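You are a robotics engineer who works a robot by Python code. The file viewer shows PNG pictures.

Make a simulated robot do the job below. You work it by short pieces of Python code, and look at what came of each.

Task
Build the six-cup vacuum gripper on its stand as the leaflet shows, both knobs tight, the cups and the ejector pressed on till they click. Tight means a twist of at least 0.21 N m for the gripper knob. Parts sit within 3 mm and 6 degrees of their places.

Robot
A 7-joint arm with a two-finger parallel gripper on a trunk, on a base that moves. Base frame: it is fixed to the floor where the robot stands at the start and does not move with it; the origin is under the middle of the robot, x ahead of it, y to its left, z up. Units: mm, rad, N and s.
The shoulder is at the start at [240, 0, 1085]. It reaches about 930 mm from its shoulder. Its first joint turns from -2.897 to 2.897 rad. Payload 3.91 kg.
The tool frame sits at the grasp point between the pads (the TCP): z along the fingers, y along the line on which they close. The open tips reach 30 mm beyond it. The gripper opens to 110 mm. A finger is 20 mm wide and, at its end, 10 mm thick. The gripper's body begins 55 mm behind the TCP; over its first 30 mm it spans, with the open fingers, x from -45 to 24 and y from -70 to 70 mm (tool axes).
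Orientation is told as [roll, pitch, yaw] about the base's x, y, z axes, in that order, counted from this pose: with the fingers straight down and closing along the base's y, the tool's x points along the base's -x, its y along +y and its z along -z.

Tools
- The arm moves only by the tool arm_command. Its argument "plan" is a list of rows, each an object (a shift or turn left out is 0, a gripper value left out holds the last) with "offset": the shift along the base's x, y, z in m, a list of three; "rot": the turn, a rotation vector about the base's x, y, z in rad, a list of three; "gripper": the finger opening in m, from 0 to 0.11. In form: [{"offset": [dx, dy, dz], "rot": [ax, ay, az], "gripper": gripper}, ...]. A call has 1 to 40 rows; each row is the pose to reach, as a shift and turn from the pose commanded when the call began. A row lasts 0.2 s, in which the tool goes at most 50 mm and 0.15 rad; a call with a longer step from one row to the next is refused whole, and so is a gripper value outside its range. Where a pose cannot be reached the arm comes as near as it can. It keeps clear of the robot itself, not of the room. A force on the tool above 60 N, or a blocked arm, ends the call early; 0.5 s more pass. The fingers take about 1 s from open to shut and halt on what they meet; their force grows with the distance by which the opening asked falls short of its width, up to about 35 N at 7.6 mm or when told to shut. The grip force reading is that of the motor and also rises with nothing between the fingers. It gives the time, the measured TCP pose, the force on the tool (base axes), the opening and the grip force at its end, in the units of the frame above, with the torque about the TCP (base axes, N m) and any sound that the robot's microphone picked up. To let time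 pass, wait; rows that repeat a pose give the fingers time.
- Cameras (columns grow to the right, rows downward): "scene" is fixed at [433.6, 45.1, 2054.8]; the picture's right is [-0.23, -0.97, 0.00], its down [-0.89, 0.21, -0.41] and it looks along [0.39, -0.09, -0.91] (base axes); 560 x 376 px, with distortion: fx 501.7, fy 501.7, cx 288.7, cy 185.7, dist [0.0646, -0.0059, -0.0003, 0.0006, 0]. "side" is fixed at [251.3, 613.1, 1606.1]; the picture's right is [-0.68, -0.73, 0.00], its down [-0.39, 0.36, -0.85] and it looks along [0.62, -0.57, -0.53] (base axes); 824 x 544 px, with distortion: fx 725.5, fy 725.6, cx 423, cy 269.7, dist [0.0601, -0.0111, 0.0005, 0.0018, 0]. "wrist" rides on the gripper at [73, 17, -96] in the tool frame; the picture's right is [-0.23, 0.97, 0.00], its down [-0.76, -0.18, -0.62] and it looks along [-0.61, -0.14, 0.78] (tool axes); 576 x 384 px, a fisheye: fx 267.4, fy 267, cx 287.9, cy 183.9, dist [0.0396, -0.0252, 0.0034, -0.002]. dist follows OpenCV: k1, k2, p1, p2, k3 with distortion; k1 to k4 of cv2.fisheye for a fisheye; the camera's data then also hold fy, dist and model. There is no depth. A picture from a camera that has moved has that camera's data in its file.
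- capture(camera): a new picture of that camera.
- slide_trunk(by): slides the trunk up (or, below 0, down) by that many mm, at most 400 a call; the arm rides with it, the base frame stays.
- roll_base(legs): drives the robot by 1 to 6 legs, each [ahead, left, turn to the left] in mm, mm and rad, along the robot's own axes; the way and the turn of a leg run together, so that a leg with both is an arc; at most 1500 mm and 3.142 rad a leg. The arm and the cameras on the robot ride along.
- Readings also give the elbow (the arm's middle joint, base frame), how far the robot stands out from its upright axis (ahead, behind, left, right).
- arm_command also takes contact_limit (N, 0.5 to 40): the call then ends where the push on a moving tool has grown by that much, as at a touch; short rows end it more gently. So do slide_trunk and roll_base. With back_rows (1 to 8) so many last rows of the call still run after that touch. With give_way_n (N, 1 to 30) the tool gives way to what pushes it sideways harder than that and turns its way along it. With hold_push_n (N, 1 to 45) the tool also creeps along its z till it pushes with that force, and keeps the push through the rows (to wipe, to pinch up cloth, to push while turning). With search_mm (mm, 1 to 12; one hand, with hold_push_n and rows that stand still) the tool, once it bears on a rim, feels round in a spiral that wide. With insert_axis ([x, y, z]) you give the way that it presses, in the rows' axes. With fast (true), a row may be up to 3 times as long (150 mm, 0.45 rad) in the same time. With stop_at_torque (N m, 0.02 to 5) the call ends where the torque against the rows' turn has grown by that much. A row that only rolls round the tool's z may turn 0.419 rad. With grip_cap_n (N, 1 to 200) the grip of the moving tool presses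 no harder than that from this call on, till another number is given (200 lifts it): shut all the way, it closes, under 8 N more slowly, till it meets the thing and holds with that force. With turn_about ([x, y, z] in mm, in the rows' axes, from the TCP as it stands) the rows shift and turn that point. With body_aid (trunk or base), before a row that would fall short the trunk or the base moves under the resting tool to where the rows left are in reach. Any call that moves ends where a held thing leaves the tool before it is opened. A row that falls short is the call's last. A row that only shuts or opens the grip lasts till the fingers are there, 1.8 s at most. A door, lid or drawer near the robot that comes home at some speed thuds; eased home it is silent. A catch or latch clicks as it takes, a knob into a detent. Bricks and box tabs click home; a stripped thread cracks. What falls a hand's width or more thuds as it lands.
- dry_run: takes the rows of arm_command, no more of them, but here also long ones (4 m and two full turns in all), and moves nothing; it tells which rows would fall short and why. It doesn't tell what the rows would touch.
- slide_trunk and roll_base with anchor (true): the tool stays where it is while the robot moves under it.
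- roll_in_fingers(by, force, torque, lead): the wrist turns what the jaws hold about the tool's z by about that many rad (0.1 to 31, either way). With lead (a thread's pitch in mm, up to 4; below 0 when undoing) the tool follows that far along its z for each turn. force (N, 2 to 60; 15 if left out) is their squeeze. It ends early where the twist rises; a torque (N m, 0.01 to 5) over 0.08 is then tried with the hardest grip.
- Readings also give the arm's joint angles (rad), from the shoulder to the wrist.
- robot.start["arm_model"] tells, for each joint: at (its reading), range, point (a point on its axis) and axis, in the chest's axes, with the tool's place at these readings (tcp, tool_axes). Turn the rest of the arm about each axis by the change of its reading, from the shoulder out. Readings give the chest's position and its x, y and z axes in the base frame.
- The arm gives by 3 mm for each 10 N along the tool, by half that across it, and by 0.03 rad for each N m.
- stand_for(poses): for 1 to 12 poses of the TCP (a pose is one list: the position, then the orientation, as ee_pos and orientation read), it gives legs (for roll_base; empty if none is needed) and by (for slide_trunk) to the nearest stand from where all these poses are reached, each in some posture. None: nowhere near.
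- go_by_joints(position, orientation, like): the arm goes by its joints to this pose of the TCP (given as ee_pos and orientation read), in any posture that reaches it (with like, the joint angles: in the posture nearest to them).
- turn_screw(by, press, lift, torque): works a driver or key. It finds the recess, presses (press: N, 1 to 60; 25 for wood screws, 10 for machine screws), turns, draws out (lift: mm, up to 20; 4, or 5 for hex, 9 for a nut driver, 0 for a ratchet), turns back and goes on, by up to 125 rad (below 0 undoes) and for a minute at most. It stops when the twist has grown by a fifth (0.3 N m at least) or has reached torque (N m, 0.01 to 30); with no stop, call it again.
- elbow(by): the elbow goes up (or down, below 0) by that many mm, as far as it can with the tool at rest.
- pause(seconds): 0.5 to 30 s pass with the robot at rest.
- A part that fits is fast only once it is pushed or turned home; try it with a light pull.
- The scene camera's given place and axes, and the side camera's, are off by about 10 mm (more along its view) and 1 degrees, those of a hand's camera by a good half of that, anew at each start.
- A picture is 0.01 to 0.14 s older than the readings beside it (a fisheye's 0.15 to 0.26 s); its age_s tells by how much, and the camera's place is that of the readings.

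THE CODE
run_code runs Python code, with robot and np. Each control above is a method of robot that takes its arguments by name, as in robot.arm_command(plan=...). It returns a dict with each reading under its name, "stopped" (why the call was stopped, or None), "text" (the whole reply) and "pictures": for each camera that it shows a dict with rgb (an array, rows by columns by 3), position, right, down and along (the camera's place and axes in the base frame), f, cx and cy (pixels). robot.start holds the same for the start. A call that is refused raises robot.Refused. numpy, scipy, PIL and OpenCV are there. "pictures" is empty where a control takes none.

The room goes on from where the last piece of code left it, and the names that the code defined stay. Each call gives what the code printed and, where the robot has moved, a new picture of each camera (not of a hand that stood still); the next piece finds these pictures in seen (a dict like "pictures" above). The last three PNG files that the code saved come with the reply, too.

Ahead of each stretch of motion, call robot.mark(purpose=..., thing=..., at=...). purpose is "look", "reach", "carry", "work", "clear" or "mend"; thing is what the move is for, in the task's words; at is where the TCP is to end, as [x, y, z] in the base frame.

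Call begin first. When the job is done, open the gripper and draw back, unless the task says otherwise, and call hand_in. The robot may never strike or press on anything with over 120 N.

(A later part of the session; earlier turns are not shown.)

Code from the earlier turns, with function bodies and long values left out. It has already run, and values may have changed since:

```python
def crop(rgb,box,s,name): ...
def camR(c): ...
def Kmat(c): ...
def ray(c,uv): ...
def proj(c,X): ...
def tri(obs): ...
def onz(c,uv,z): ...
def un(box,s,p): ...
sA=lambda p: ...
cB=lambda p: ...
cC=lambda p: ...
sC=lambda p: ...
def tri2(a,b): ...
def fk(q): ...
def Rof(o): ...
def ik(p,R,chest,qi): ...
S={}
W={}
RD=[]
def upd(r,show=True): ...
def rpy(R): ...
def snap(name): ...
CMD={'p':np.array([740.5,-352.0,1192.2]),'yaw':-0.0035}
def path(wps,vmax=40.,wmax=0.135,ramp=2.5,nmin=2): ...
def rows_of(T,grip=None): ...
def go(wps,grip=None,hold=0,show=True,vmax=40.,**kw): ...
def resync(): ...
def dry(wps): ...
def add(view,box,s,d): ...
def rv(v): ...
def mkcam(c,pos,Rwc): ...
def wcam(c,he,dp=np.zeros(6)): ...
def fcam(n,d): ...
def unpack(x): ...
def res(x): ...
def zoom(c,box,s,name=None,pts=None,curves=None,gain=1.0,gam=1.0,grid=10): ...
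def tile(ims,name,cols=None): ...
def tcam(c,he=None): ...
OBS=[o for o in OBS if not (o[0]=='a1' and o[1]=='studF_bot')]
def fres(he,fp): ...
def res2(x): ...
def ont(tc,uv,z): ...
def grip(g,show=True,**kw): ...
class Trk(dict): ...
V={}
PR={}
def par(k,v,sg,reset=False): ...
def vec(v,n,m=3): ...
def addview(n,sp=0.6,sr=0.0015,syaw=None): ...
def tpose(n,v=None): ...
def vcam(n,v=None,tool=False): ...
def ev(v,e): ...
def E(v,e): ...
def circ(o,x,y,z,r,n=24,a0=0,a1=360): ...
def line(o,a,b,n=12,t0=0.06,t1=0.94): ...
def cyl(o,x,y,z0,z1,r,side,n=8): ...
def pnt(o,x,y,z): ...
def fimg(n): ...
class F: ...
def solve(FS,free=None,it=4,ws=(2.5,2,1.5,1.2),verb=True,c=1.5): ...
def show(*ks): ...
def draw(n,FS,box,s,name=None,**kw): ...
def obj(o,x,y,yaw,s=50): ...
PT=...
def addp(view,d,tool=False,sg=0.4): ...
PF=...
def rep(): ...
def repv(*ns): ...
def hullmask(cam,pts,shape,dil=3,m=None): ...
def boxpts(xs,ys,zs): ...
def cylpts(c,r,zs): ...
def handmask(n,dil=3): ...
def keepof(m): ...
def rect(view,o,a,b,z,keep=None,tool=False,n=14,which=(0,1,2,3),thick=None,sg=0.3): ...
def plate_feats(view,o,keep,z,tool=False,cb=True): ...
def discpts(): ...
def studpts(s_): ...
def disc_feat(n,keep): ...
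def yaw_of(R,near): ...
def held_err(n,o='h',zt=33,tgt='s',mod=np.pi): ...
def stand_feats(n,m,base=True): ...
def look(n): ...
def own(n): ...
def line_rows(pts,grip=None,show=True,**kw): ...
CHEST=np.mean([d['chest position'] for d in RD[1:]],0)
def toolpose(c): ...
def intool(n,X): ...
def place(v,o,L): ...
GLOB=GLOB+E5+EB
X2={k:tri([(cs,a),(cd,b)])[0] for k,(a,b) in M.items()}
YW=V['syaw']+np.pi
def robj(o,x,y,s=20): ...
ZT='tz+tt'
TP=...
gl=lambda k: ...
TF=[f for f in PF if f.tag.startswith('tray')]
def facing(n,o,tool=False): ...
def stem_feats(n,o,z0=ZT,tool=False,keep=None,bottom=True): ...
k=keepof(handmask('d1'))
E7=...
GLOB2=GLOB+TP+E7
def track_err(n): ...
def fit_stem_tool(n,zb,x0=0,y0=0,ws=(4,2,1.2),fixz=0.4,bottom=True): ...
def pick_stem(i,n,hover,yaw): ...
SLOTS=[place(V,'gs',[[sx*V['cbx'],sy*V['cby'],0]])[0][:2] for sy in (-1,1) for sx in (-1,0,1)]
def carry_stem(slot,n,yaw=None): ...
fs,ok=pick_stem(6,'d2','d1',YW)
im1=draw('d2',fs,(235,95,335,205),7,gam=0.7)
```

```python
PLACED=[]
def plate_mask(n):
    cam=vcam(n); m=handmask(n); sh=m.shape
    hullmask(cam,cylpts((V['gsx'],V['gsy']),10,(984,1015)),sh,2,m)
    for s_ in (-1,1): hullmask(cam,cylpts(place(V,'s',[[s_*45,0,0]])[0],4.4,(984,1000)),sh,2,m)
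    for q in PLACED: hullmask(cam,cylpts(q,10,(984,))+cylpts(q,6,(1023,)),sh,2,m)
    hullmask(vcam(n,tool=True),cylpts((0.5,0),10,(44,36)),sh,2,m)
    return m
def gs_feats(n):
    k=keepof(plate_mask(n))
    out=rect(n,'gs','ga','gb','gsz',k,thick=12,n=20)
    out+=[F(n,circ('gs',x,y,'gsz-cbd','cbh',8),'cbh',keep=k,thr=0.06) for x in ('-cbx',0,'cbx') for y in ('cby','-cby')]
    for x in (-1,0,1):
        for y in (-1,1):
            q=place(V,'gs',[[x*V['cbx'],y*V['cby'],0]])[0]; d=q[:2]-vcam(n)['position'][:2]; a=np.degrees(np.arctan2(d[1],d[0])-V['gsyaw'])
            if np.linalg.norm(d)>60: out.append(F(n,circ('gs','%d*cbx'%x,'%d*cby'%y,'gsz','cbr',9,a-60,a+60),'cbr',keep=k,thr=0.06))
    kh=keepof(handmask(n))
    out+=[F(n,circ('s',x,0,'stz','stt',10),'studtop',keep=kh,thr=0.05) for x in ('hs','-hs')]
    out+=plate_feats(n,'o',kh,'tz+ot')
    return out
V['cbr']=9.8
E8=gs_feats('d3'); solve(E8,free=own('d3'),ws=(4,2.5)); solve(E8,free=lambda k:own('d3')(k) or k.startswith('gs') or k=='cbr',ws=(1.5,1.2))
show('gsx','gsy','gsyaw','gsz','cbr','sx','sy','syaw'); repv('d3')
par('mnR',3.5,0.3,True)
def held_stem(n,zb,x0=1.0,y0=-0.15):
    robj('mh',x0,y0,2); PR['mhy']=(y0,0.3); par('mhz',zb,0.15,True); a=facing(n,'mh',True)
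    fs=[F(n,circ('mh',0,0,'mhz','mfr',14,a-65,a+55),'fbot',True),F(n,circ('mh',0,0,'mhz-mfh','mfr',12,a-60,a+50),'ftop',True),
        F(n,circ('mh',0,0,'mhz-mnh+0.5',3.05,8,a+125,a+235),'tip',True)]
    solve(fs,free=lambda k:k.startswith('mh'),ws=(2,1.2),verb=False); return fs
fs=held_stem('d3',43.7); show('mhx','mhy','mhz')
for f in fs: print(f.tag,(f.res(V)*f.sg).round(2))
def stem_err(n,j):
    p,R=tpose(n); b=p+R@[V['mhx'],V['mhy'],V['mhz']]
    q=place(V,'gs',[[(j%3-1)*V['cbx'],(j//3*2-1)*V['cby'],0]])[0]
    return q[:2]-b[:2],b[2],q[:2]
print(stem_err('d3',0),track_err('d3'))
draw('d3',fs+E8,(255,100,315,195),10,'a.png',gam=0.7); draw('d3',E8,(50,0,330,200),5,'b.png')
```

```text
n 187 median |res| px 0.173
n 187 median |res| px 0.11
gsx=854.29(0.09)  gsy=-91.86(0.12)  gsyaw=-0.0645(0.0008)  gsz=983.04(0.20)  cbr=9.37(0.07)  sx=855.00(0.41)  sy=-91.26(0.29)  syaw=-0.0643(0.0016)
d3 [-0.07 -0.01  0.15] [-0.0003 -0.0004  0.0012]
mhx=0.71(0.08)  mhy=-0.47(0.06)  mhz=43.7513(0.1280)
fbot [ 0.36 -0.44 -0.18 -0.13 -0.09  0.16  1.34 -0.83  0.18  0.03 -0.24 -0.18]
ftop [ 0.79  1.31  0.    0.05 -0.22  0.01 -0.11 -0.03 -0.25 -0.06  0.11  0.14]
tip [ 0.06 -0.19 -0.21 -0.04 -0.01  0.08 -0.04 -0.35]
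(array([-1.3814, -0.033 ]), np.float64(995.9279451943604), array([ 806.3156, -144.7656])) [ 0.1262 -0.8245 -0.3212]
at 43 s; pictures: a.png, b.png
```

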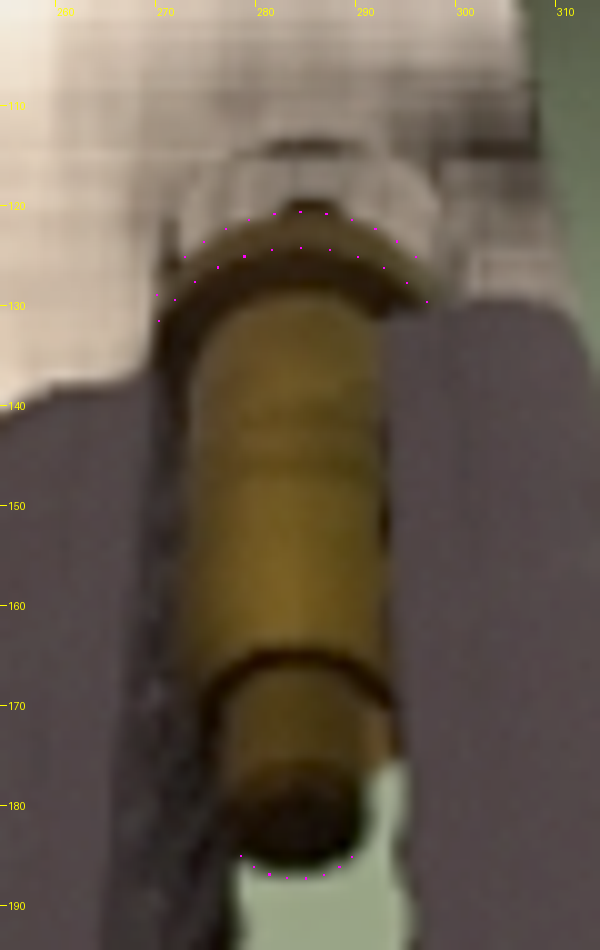

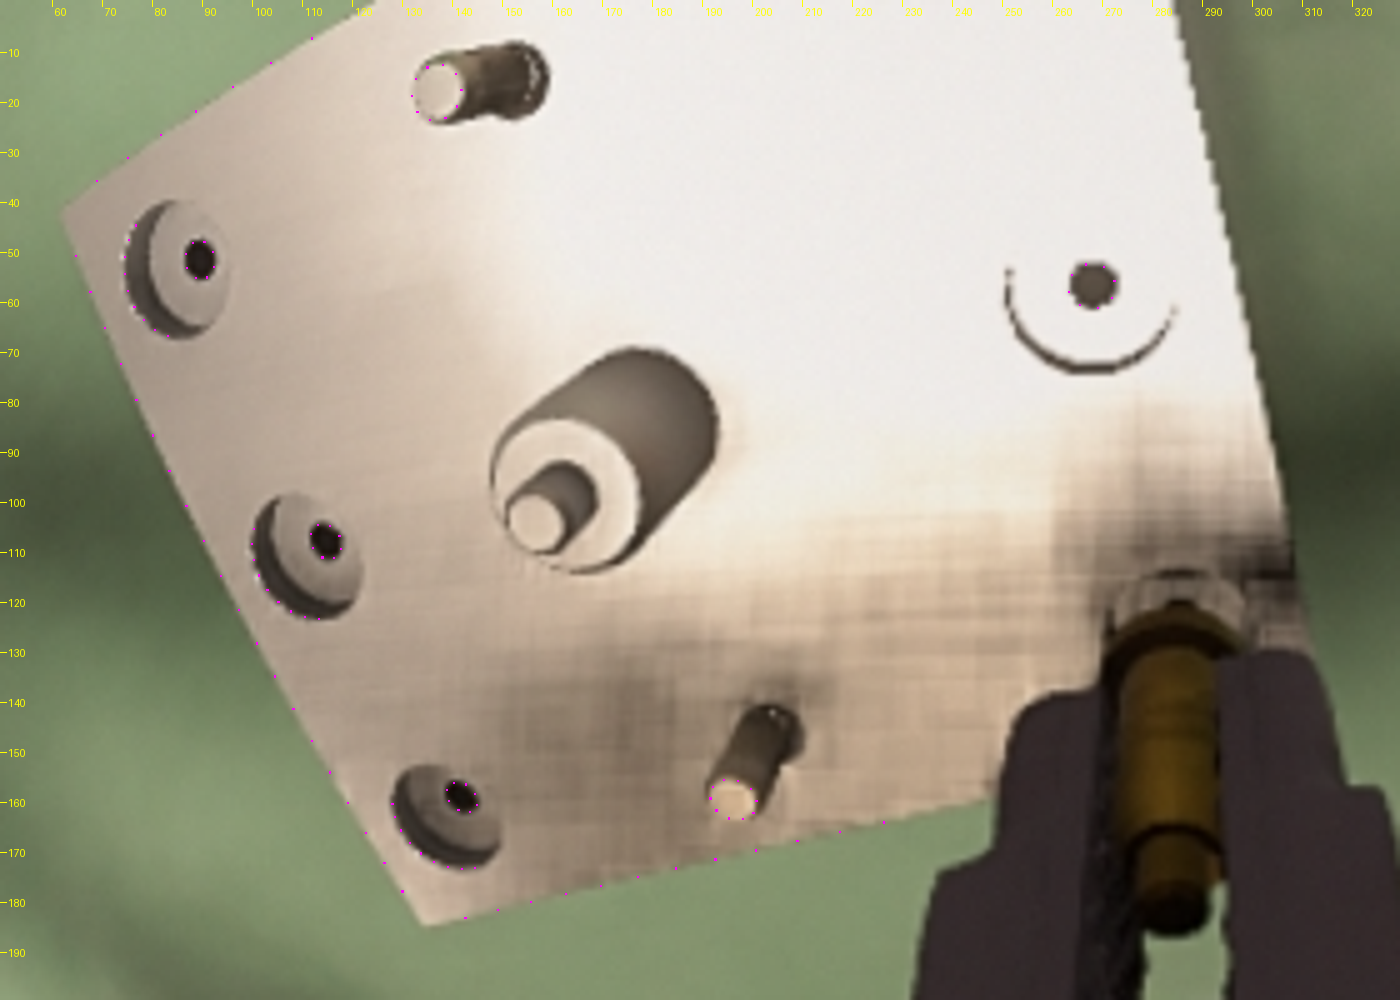

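```python
def lower_stem(n,j,bias=(0,0)):
    e,zb,q=stem_err(n,j); x,y,yw=CMD['p'][0]+e[0]+bias[0],CMD['p'][1]+e[1]+bias[1],CMD['yaw']
    zf=CMD['p'][2]-(zb-977.8); print('corr',e.round(2),'floor at cmd z',round(zf,1))
    zs=[z for z in (zf+15,zf+11,zf+8) if z<CMD['p'][2]-1]+[zf+6,zf+4,zf+2,zf+0.3,zf-0.7,zf-0.7,zf-0.7]
    r=line_rows([(x,y,z,yw) for z in zs],contact_limit=5)
    if r['stopped']: CMD['p'][:2]=x,y; CMD['yaw']=yw
    return zf
zf=lower_stem('d3',0,(-0.2,0))
look('d4'); E9=gs_feats('d4'); solve(E9,free=own('d4'),ws=(4,2,1.2)); fs=held_stem('d4',43.7); show('mhx','mhy','mhz'); print(stem_err('d4',0),track_err('d4'))
draw('d4',fs,(245,100,325,195),9,'a.png',gam=0.7)
```

```text
corr [-1.38 -0.03] floor at cmd z 1021.9
time_s: 45.2 | ee_pos: [805.0, -144.0, 1020.4] | orientation: [0.004, 0.001, 3.082] | force: [-0.3, -0.4, -0.3] | mean force: [0.43, 0.4, -0.32] | moment: [0.02, 0.0, -0.03] | grip_width: 10.4 | gripper_force: 35.1 | joint angles: [-0.583, 1.869, 1.164, 2.471, 1.075, 1.573, -1.892] | elbow: [909.7, 201.2, 1208.3] | joints allow a turn about the tool's z of: [5.061, -1.222]
   fk [ 804.48 -142.98 1019.83] [0.0037 0.0027 3.0786] chest [ 507.9   44.5 1087. ]
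n 182 median |res| px 0.095
mhx=0.91(0.09)  mhy=-0.12(0.07)  mhz=43.6277(0.1325)
(array([ 0.0692, -0.2779]), np.float64(976.8417682963149), array([ 806.3156, -144.7656])) [ 0.0542 -0.1482 -0.7054]
at 45 s; pictures: scene, wrist, side, a.png
```

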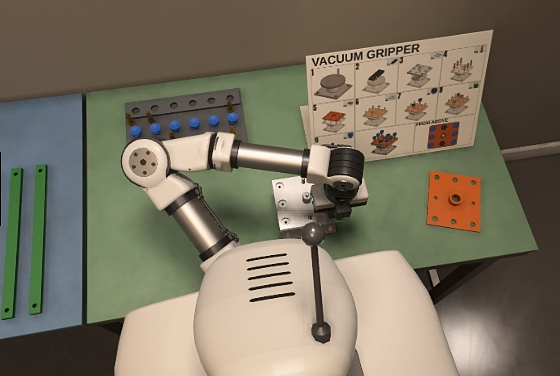

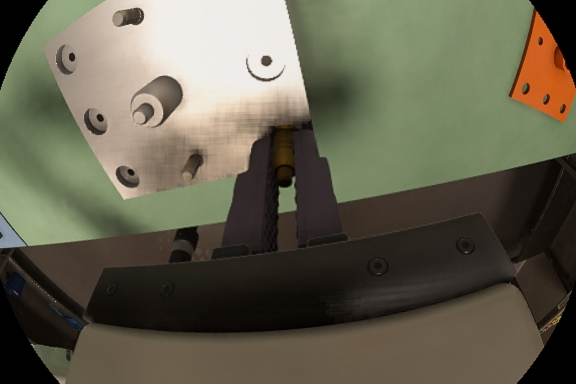

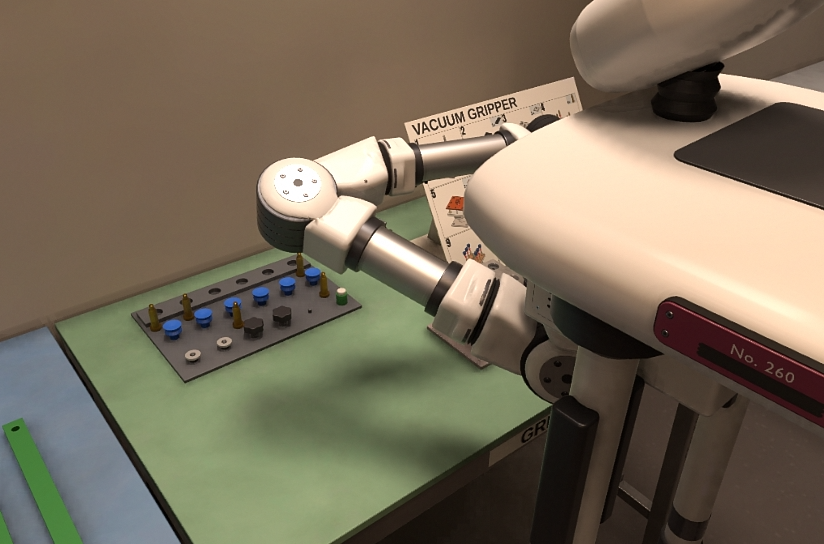

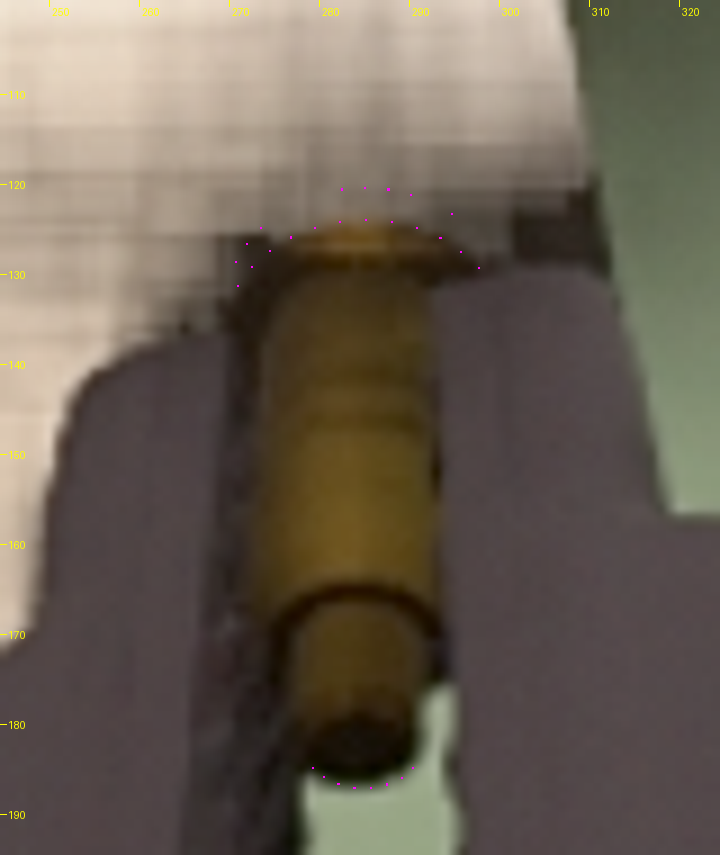

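```python
def release(thing,g,zup=None):
    robot.mark(purpose='clear',thing=thing,at=[float(CMD['p'][0]),float(CMD['p'][1]),float(CMD['p'][2]+40)])
    return grip(g,show=False)
def fetch(o,thing,z,yaw,g,zc=1078,zv=1010):
    """from the stand to a part on the tray, ending with a straight way down"""
    p=CMD['p'].copy(); y0=CMD['yaw']; t=np.array([V[o+'x'],V[o+'y']]); d=t-p[:2]; L=np.linalg.norm(d); u=d/L
    robot.mark(purpose='reach',thing=thing,at=[float(t[0]),float(t[1]),float(z)])
    wps=[(p[0],p[1],max(zc-18,p[2]+15),y0),(*(p[:2]+u*50),zc,y0+(yaw-y0)*.15),(*(t-u*70),min(zc,1055),y0+(yaw-y0)*.9),(*(t-u*2),zv,yaw),(*t,zv-25,yaw),(*t,z,yaw)]
    return go(wps,grip=g,hold=2,show=False)
def check_stem(i,n):
    look(n); o='m%d'%i; t=intool(n,[V[o+'x'],V[o+'y'],904.2])
    robj('mh',t[0],t[1],5); par('mhz',t[2],0.2,True)
    fs=stem_feats(n,'mh','mhz',tool=True,keep=keepof(handmask(n,0)),bottom=False)
    solve(fs,free=lambda k:k.startswith('mh'),ws=(4,2,1.2),verb=False)
    rr=np.concatenate([f.res(V)*f.sg for f in fs]); print('expected',t.round(2),'seen',np.round([V['mhx'],V['mhy'],V['mhz']],2),'n',len(rr),'med',np.median(np.abs(rr)).round(2),'force',S['force'],'track',track_err(n).round(2))
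    return fs,(abs(V['mhx'])<2.5 and abs(V['mhy'])<1.8 and len(rr)>30 and np.median(np.abs(rr))<0.4),t[2]
def stem_over(i,j,yaw=None):
    yaw=YW if yaw is None else yaw
    fetch('m%d'%i,'stem',948.5,yaw,26)
    fs,ok,zb=check_stem(i,'e%d'%j); im1=draw('e%d'%j,fs,(235,95,335,205),6,gam=0.7); x0=V['mhx']
    if not ok: im1.save('a.png'); print('NOT OK'); return False
    grip(0,show=False); print('width',S['grip_width'])
    if not 9<S['grip_width']<13: return False
    q=place(V,'gs',[[(j%3-1)*V['cbx'],(j//3*2-1)*V['cby'],0]])[0][:2]
    n='f%d'%j; carry_stem(q-[x0+0.2,-0.3],n)
    E9=gs_feats(n); solve(E9,free=own(n),ws=(4,2,1.2)); fs=held_stem(n,zb,x0+0.3); show('mhx','mhy','mhz'); print(stem_err(n,j),track_err(n)); repv(n)
    tile([im1,draw(n,fs,(235,95,335,205),6,gam=0.7),draw(n,E9,(130,20,430,240),2.2)],'a.png')
    return True
release('stem',26); PLACED.append(stem_err('d4',0)[2])
stem_over(5,1)
```

```text
expected [ 0.22  0.25 43.53] seen [-0.67 -0.16 43.51] n 45 med 0.22 force [-0.3 -0.1  0.5] track [-0.27  0.33 -0.77]
width 10.4
time_s: 53.6 | ee_pos: [850.7, -146.8, 1039.7] | orientation: [0.004, 0.001, 3.082] | force: [1.2, 0.2, -0.2] | mean force: [0.22, 0.02, -0.08] | moment: [-0.01, -0.01, 0.02] | grip_width: 10.4 | gripper_force: 35.0 | joint angles: [-0.618, 1.895, 1.183, 2.342, 1.073, 1.602, -1.74] | elbow: [905.3, 210.4, 1213.9] | joints allow a turn about the tool's z of: [4.887, -1.396]
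   fk [ 850.42 -146.37 1039.48] [0.004  0.0006 3.0807] chest [ 507.9   44.1 1087.6]
n 191 median |res| px 0.091
mhx=-0.01(0.09)  mhy=-0.28(0.07)  mhz=43.5965(0.1297)
(array([-0.0705, -0.306 ]), np.float64(994.6613643390973), array([ 850.6902, -147.633 ])) [-0.1225 -0.116  -1.7414]
f1 [ 0.06 -0.15 -1.28] [0.0005 0.0002 0.0006]
at 54 s; pictures: scene, wrist, side, a.png
```

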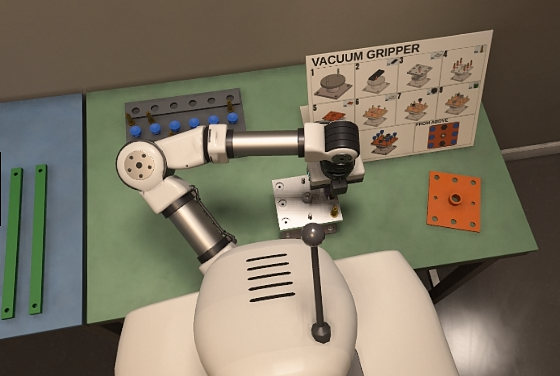

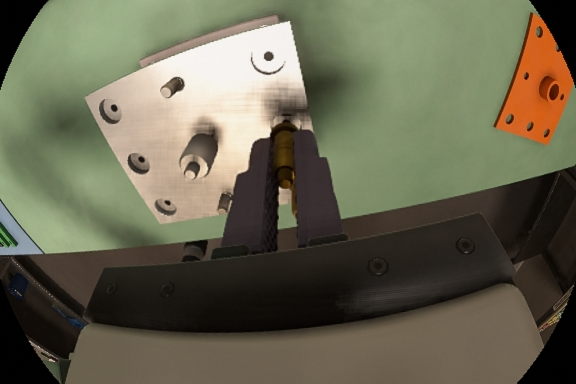

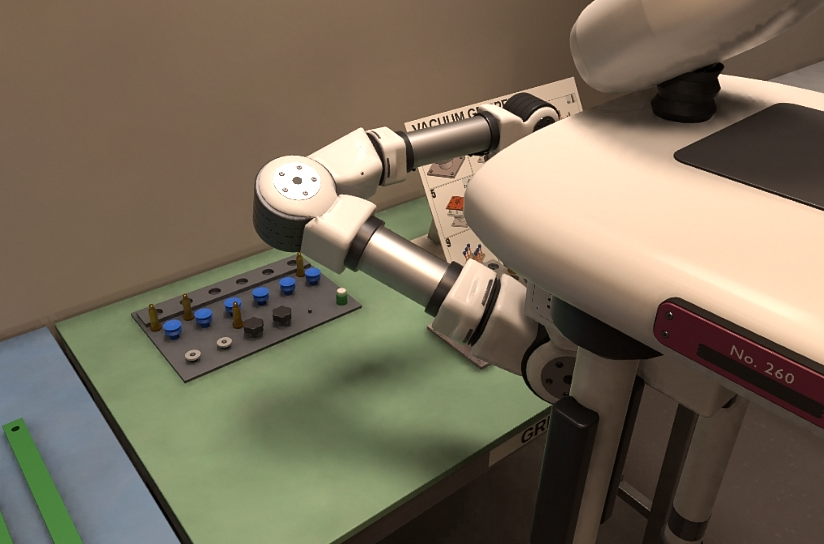

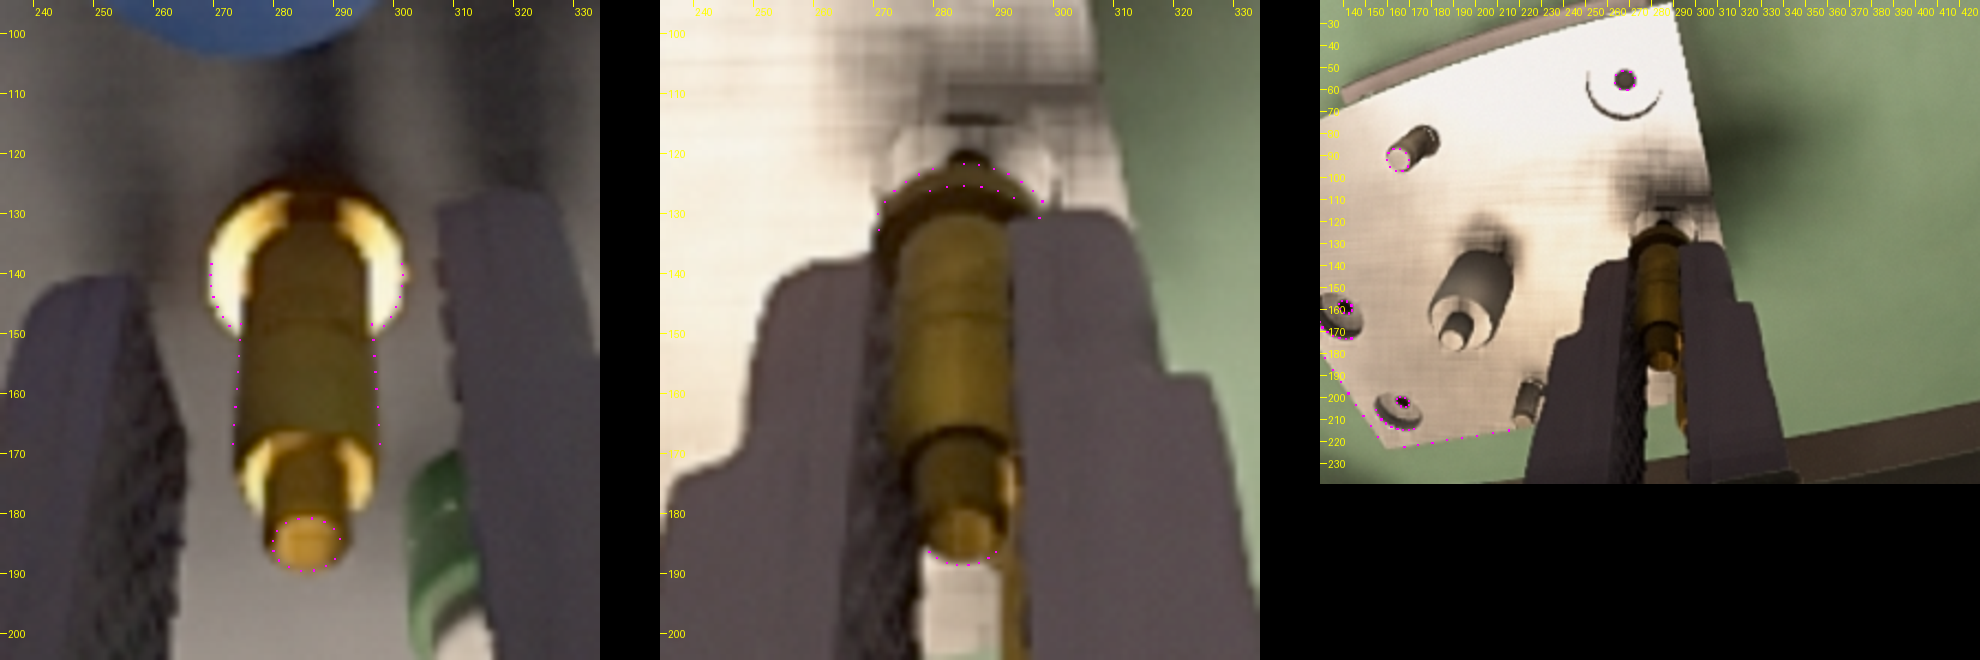

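```python
def lower_stem(n,j,bias=(0,-0.1)):
    e,zb,q=stem_err(n,j); x,y,yw=CMD['p'][0]+e[0]+bias[0],CMD['p'][1]+e[1]+bias[1],CMD['yaw']
    zf=CMD['p'][2]-(zb-(V['gsz']-5.9)); print('corr',e.round(2),'floor at cmd z',round(zf,1))
    zs=[z for z in (zf+15,zf+11,zf+8) if z<CMD['p'][2]-1]+[zf+6,zf+4,zf+2,zf+0.5,zf-0.3,zf-0.3]
    r=line_rows([(x,y,z,yw) for z in zs],contact_limit=5,show=False)
    if r['stopped']: CMD['p'][:2]=x,y; CMD['yaw']=yw
    print('z',S['ee_pos'][2],'force',S['force'],r.get('mean force'))
    return (r['stopped'] is None and S['force'][2]<3.5) or S['ee_pos'][2]<zf+1.5,q
ok,q=lower_stem('f1',1)
if ok:
    release('stem',26); PLACED.append(q); stem_over(4,2)
```

```text
corr [-0.07 -0.31] floor at cmd z 1022.5
z 1022.3 force [ 0.3 -0.2  0.4] None
expected [-0.44  0.66 42.89] seen [-0.53  0.31 42.86] n 45 med 0.16 force [0.6 0.2 0.4] track [ 0.43  0.73 -1.41]
width 10.5
time_s: 64.0 | ee_pos: [895.8, -148.6, 1039.6] | orientation: [0.002, 0.001, 3.082] | force: [0.0, 1.0, -1.1] | mean force: [0.18, 0.13, -0.43] | moment: [0.02, -0.01, 0.0] | grip_width: 10.5 | gripper_force: 35.4 | joint angles: [-0.632, 1.927, 1.257, 2.234, 1.103, 1.581, -1.606] | elbow: [897.4, 212.3, 1222.1] | joints allow a turn about the tool's z of: [4.712, -1.396]
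   fk [ 895.68 -149.87 1039.18] [0.0032 0.0022 3.0816] chest [ 508.5   43.4 1087.6]
n 231 median |res| px 0.113
mhx=-0.76(0.09)  mhy=-0.42(0.07)  mhz=42.8893(0.1293)
(array([ 0.4443, -0.7576]), np.float64(996.1024276580401), array([ 895.0648, -150.5005])) [ 0.229   0.1418 -1.0064]
f2 [-0.09 -0.31 -0.4 ] [-0.0006  0.0009  0.0007]
at 64 s; pictures: scene, wrist, side, a.png
```

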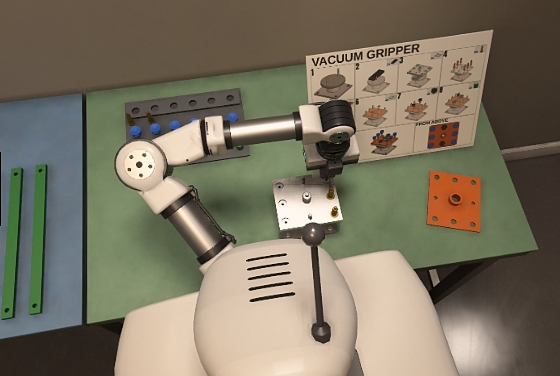

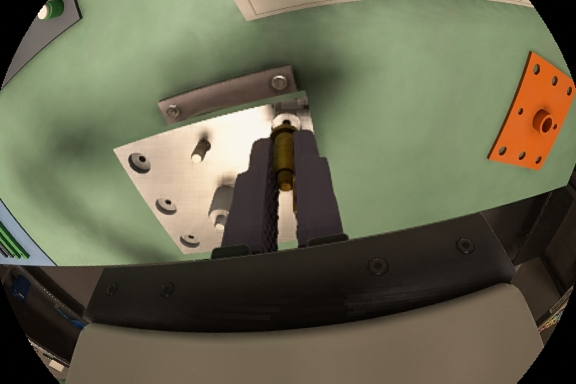

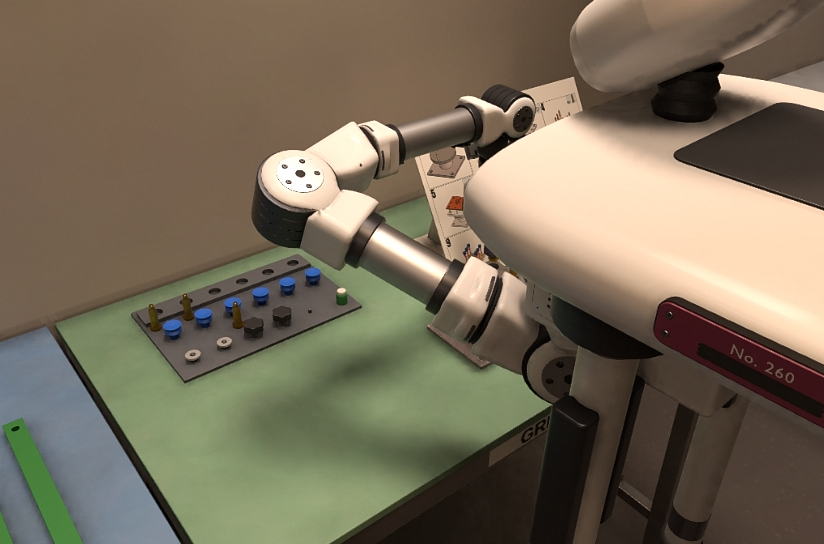

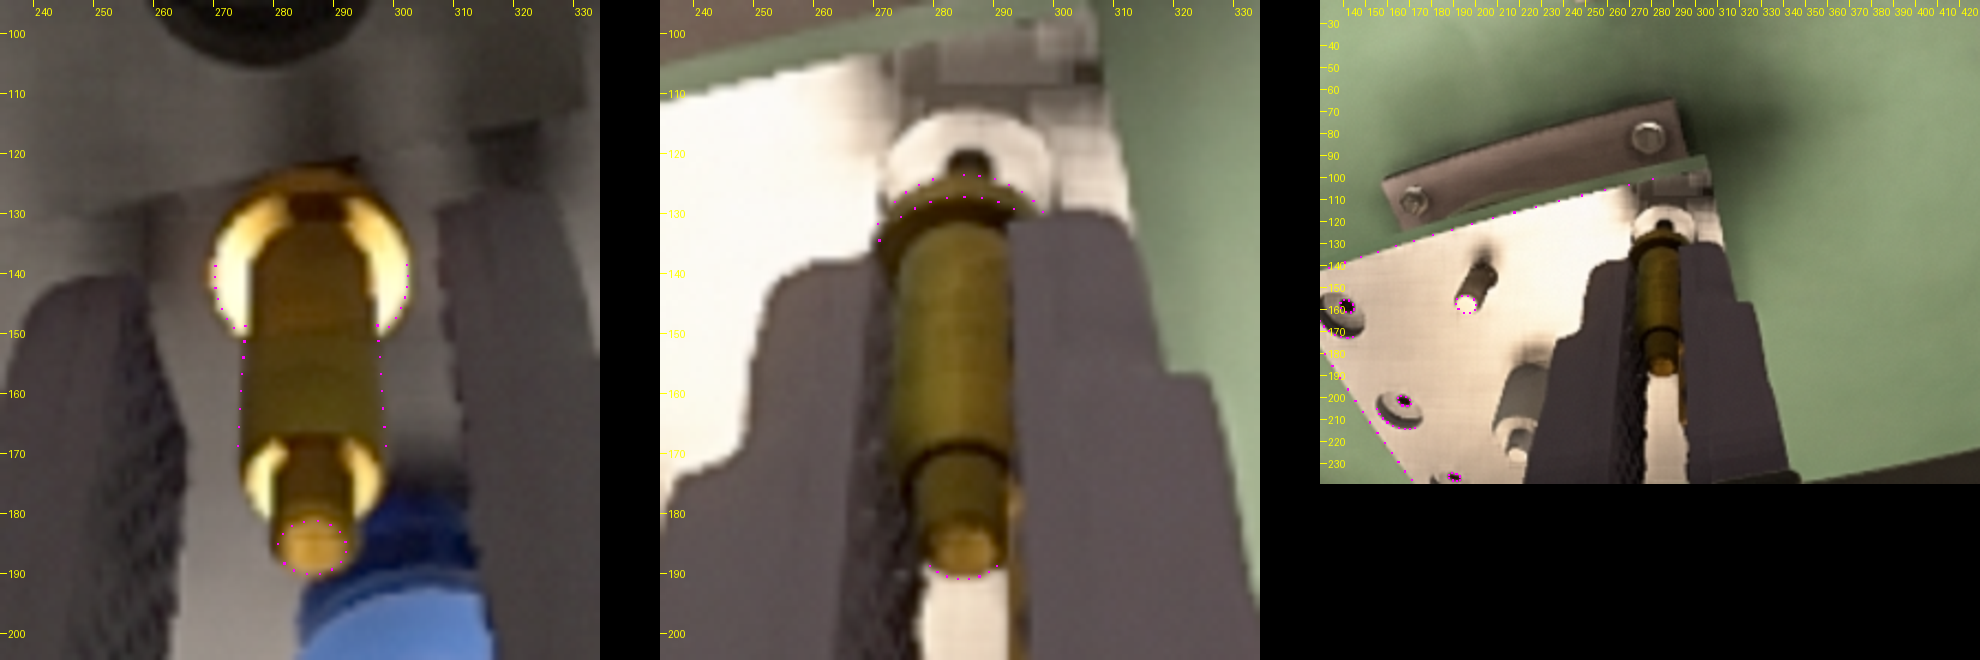

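```python
ok,q=lower_stem('f2',2,(0,0))
print(ok)
chest=np.array([508.3,43.2,1087.])
for p in [[814,-33,1022,YW],[814,-33,1080,YW],[858,-35,1022,YW],[810,-88,1020,YW],[1200,293,948,2.8],[1200,293,1010,2.8],[1193,241,948,2.8]]:
    qq,e=ik(np.array(p[:3]),Rof([0,0,p[3]]),chest,S['joint angles']); print(p,qq.round(2),round(e,2))
T=dry([(CMD['p'][0],CMD['p'][1],1070,YW),(850,-40,1080,YW),(814,-33,1068,YW),(814,-33,1021,YW)])
T=dry([(CMD['p'][0],CMD['p'][1],1070,YW),(1150,240,1055,2.8),(1200,293,1010,2.8),(1200,293,948,2.8)])
```

```text
corr [ 0.44 -0.76] floor at cmd z 1021.0
z 1020.7 force [-0.1 -0.1 -0.5] None
True
[814, -33, 1022, np.float64(3.078104546470147)] [-1.02  1.81  1.05  2.57  0.98  1.64 -1.57] 9.06
[814, -33, 1080, np.float64(3.078104546470147)] [-1.05  1.87  0.88  2.5   0.84  1.7  -1.54] 0.01
[858, -35, 1022, np.float64(3.078104546470147)] [-1.02  1.81  1.13  2.49  1.07  1.63 -1.47] 0.01
[810, -88, 1020, np.float64(3.078104546470147)] [-0.79  1.81  1.09  2.55  1.04  1.62 -1.77] 0.01
[1200, 293, 948, 2.8] [-0.97  1.73  1.63  1.13  1.4   1.59  0.18] 0.0
[1200, 293, 1010, 2.8] [-0.95  1.81  1.59  1.07  1.35  1.67  0.21] 0.0
[1193, 241, 948, 2.8] [-0.97  1.73  1.61  1.27  1.4   1.58  0.04] 0.0
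9 would fall short: row 8, 9 (row 8: joint 4 at its end (1 is at the shoulder); short by 17.0 mm and 0.0 rad; the last pose is in reach with the trunk moved by -50.0 mm; with body_aid the robot looks for a place from which the rows are in reach)
20 every row is in reach
at 66 s; pictures: scene, wrist, side
```

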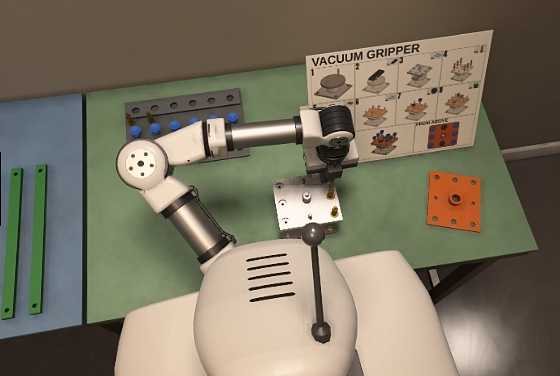

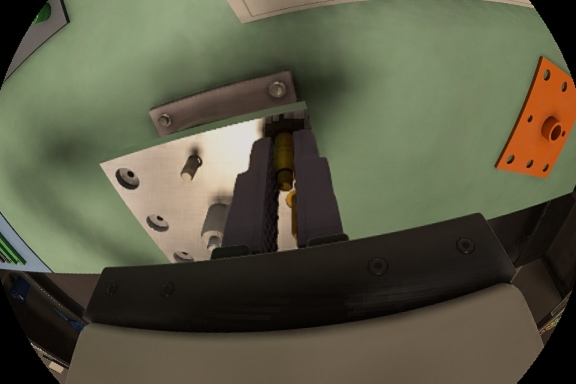

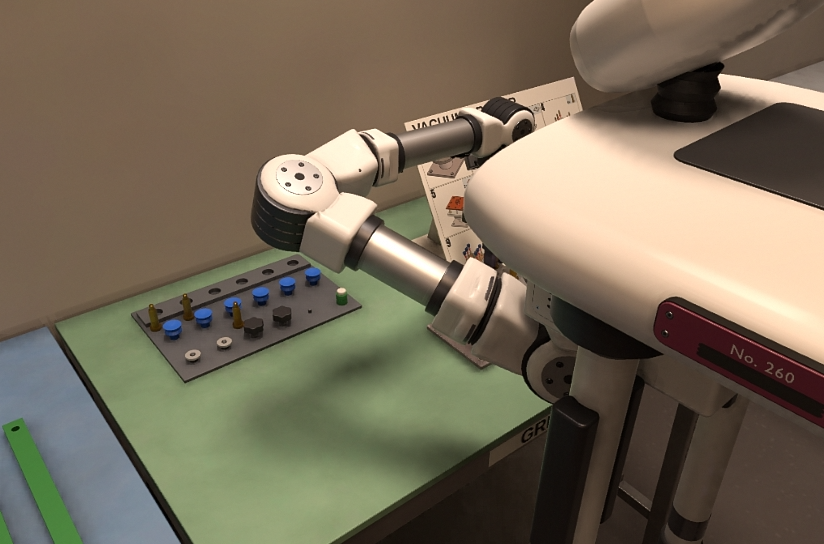

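```python
chest2=chest+[-20,75,0]
for p in [[814,-33,1022,YW],[810,-88,1020,YW],[807,-144,1022,YW],[1200,293,948,2.8],[1200,293,1010,2.8],[801,-454,935,2.75],[1145,33,945,1.5]]:
    qq,e=ik(np.array(p[:3]),Rof([0,0,p[3]]),chest2,S['joint angles']); print(p,qq.round(2),round(e,2),(fk(qq)[2][3]+chest2).round())
release('stem',26); PLACED.append(q)
robot.mark(purpose='reach',thing='stem',at=[V['m3x'],V['m3y'],948])
go([(CMD['p'][0],CMD['p'][1],1062,YW),(CMD['p'][0]+25,CMD['p'][1]+20,1082,YW)],show=False)
before=RD[-1]; nrd=len(RD)
r=upd(robot.roll_base(legs=[[-20,75,0]])); print(r['robot x, y, heading'],S['chest axes'],before['chest axes'])
print(S['ee_pos']-before['ee_pos'],S['fkp']-before['fkp'],CMD)
```

```text
[814, -33, 1022, np.float64(3.078104546470147)] [-0.72  1.82  1.15  2.46  1.09  1.63 -1.75] 0.01 [ 869.  323. 1189.]
[810, -88, 1020, np.float64(3.078104546470147)] [-0.51  1.82  1.2   2.38  1.13  1.63 -1.87] 0.0 [ 906.  259. 1188.]
[807, -144, 1022, np.float64(3.078104546470147)] [-0.32  1.83  1.26  2.27  1.17  1.64 -1.94] 0.0 [ 927.  195. 1189.]
[1200, 293, 948, 2.8] [-0.86  1.73  1.63  1.17  1.4   1.58  0.04] 0.0 [ 846.  366. 1142.]
[1200, 293, 1010, 2.8] [-0.85  1.81  1.58  1.11  1.35  1.67  0.07] 0.0 [ 846.  357. 1173.]
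[801, -454, 935, 2.75] [ 0.55  1.72  1.62  1.32  1.41  1.56 -1.48] 0.0 [ 873.  -99. 1138.]
[1145, 33, 945, 1.5] [-0.62  1.74  1.58  1.54  1.4   1.57  0.73] 0.0 [ 897.  297. 1146.]
time_s: 69.3 | ee_pos: [899.9, -52.9, 1083.0] | orientation: [0.005, 0.003, 3.082] | force: [-0.1, -0.1, 0.2] | moment: [-0.11, -0.01, 0.02] | grip_width: 26.4 | gripper_force: 0.0 | joint angles: [-0.684, 1.941, 1.173, 2.138, 1.047, 1.679, -1.501] | elbow: [866.8, 303.6, 1229.8]
   fk [ 898.41  -51.21 1082.35] [0.0037 0.0032 3.0799] chest [ 487.1  122.5 1086.5]
[347.5, 122.2, -0.002] [[ 1.     -0.0035  0.0005]
 [ 0.0035  1.     -0.0017]
 [-0.0005  0.0017  1.    ]] [[ 1.     -0.0036  0.    ]
 [ 0.0036  1.      0.    ]
 [ 0.      0.      1.    ]]
[-19.   77.7   1.4] [-22.5306  79.0205   1.7309] {'p': array([ 920.5408, -130.9581, 1082.    ]), 'yaw': 3.078104546470147}
at 69 s; pictures: scene, wrist, side
```

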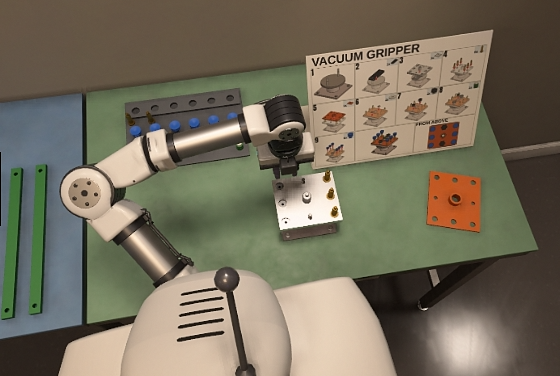

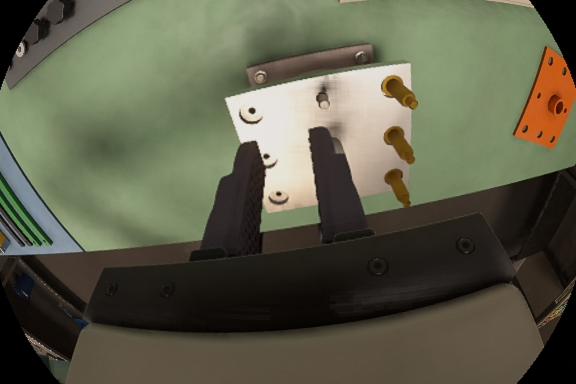

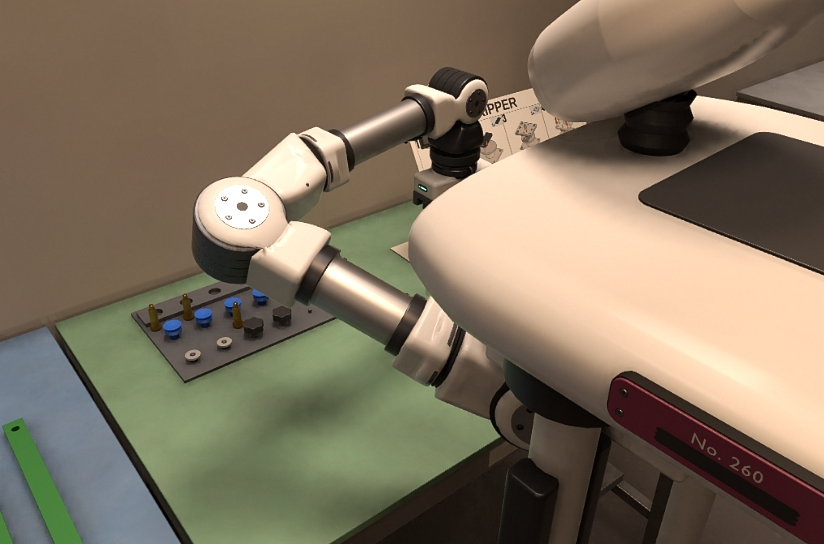

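```python
r=upd(robot.pause(seconds=0.5)); print(S['chest axes'])
CHEST_OLD=CHEST.copy(); CHEST=np.array([487.5,121.5,1086.5])
look('g0'); 
for i in range(3): PR['g0p%d'%i]=(0,2)
E10=gs_feats('g0')+[F('g0',line('s',('sb','-sb','tz+sbt'),('sb','sb','tz+sbt')),'base')]
solve(E10,free=own('g0'),ws=(4,2,1.2)); repv('g0'); pt_,Rt_=tpose('g0'); print(pt_,rpy(Rt_),'chest from vision',S['chest position']+pt_-S['fkp'])
for j in range(3):
    robj('p%d'%j,*PLACED[j],3); par('p%dz'%j,977.3,2,True)
    fs=stem_feats('g0','p%d'%j,'p%dz'%j,bottom=False); solve(fs,free=lambda k:k.startswith('p%d'%j),ws=(3,1.5),verb=False); E10+=fs
    print(j,np.round([V['p%dx'%j]-PLACED[j][0],V['p%dy'%j]-PLACED[j][1],V['p%dz'%j]],2))
draw('g0',E10,(215,35,435,225),5,'a.png')
```

```text
time_s: 69.8 | ee_pos: [899.6, -52.4, 1082.8] | orientation: [0.004, 0.001, 3.082] | force: [-1.1, -0.5, -0.3] | mean force: [0.01, -0.07, 0.2] | moment: [-0.01, 0.03, 0.02] | grip_width: 26.4 | gripper_force: 0.0 | joint angles: [-0.682, 1.941, 1.175, 2.136, 1.047, 1.679, -1.501] | elbow: [867.0, 302.1, 1228.1]
   fk [ 900.99  -53.75 1082.55] [0.0024 0.0014 3.0804] chest [ 489.3  120.4 1087.3]
[[ 1.     -0.0034  0.0001]
 [ 0.0034  1.     -0.0007]
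 [-0.0001  0.0007  1.    ]]
n 153 median |res| px 0.255
g0 [ 1.17 -0.34  0.45] [-0.002  -0.0008  0.0032]
[ 900.6538  -52.9842 1082.8634] [0.005  0.0023 3.084 ] chest from vision [ 488.9682  121.164  1087.6155]
0 [ -0.6   -1.52 978.78]
1 [ -0.06   2.75 977.45]
2 [  0.19   2.3  977.54]
at 70 s; pictures: scene, wrist, side, a.png
```

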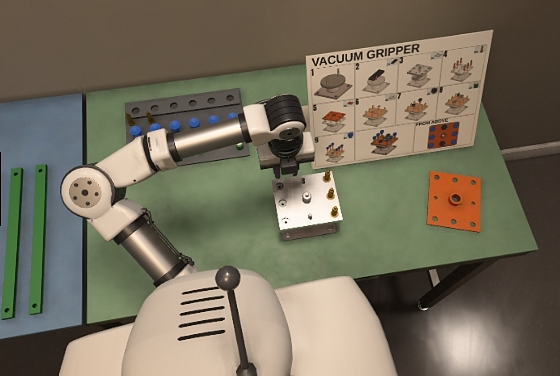

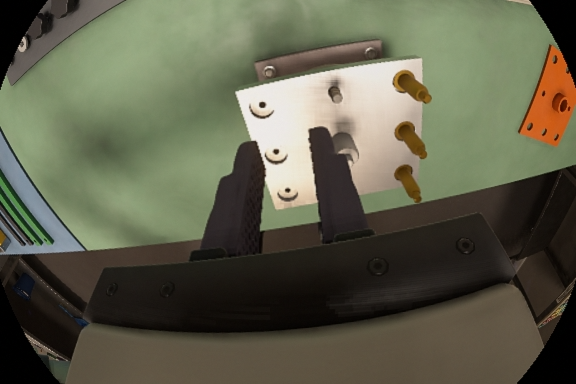

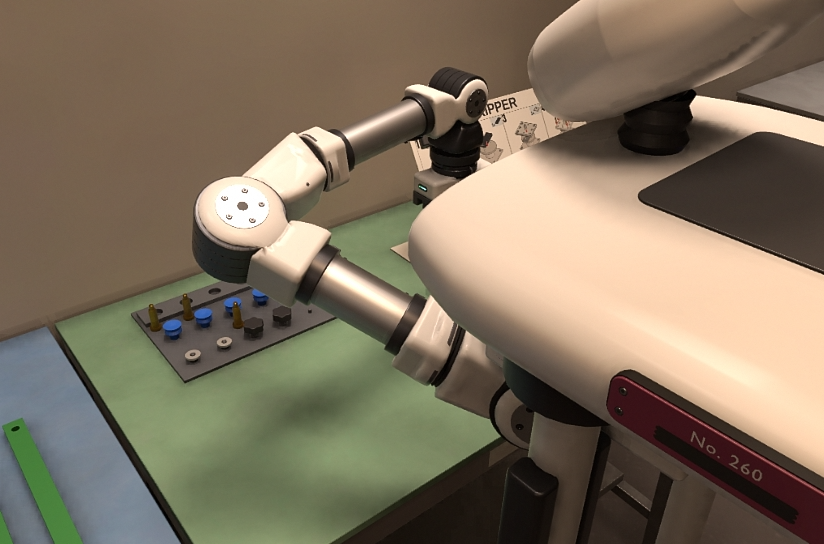

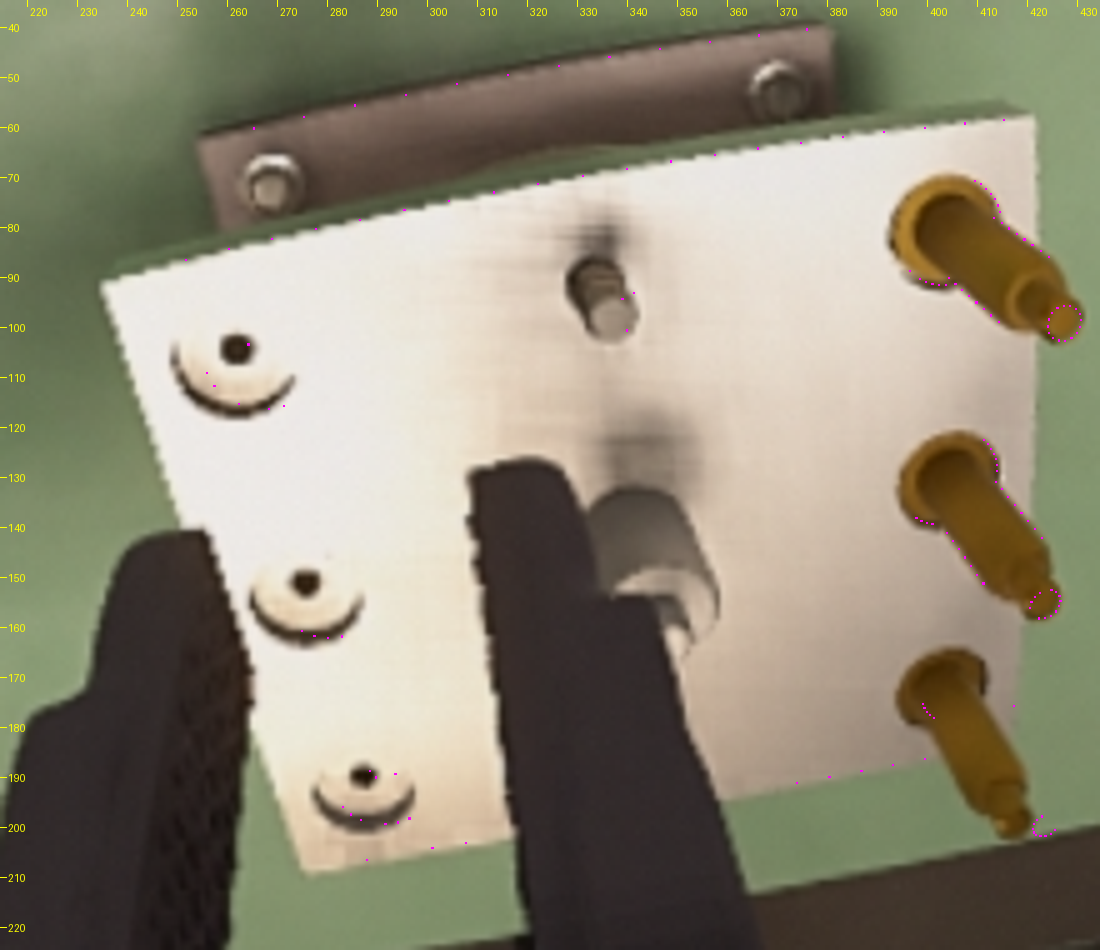

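```python
V['g0p1']-=3.5; PR['g0p1']=(0,5)
E10=gs_feats('g0'); solve(E10,free=own('g0'),ws=(4,2,1.2)); repv('g0')
for j in range(3):
    robj('p%d'%j,*PLACED[j],3); par('p%dz'%j,977.3,2,True)
    fs=stem_feats('g0','p%d'%j,'p%dz'%j,bottom=False); solve(fs,free=lambda k:k.startswith('p%d'%j),ws=(3,1.5),verb=False)
    print(j,np.round([V['p%dx'%j]-PLACED[j][0],V['p%dy'%j]-PLACED[j][1],V['p%dz'%j]],2))
CHEST=np.array([488.3,121.2,1087]); CMD['p']=np.array([900.5,-52.9,1082.6])
_fetch=fetch
def fetch(o,thing,z,yaw,g,zc=1078,zv=1010):
    p=CMD['p'].copy(); y0=CMD['yaw']; t=np.array([V[o+'x'],V[o+'y']]); d=t-p[:2]; L=np.linalg.norm(d); u=d/L
    robot.mark(purpose='reach',thing=thing,at=[float(t[0]),float(t[1]),float(z)])
    wps=[(p[0],p[1],max(zc-18,p[2]+15),y0),(*(p[:2]+u*50),zc,y0+(yaw-y0)*.15)] if p[2]<zc-5 else []
    wps+=[(*(t-u*70),min(zc,1055),y0+(yaw-y0)*.9),(*(t-u*2),zv,yaw),(*t,zv-25,yaw),(*t,z,yaw)]
    return go(wps,grip=g,hold=2,show=False)
stem_over(3,3)
```

```text
n 188 median |res| px 0.135
g0 [ 0.69 -4.81 -1.62] [0.0001 0.0013 0.0001]
0 [ -1.11  -0.49 977.19]
1 [  0.05  -0.62 976.91]
2 [ -0.19  -1.4  976.44]
expected [ 0.78 -1.2  41.9 ] seen [ 2.4   0.08 41.97] n 44 med 0.17 force [-0.1 -0.6  0.5] track [-0.92 -1.08 -2.4 ]
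width 10.4
time_s: 77.2 | ee_pos: [809.2, -33.5, 1039.3] | orientation: [0.002, 0.001, 3.082] | force: [1.1, -0.1, -0.7] | mean force: [-0.09, -0.29, -0.41] | moment: [0.01, 0.0, -0.03] | grip_width: 10.4 | gripper_force: 35.7 | joint angles: [-0.757, 1.911, 1.112, 2.445, 1.009, 1.58, -1.716] | elbow: [854.6, 328.7, 1221.6] | joints allow a turn about the tool's z of: [4.887, -1.396]
   fk [ 810.59  -34.01 1040.57] [0.003  0.0016 3.0822] chest [ 488.8  119.8 1087.5]
n 59 median |res| px 0.181
mhx=2.44(0.08)  mhy=-0.45(0.07)  mhz=42.0492(0.1400)
(array([1.6393, 1.0123]), np.float64(997.0500935288258), array([813.5239, -33.2149])) [-1.2302 -1.4364 -0.9011]
f3 [-0.27 -1.44 -0.7 ] [-0.0015  0.0005 -0.0011]
at 77 s; pictures: scene, wrist, side, a.png
```

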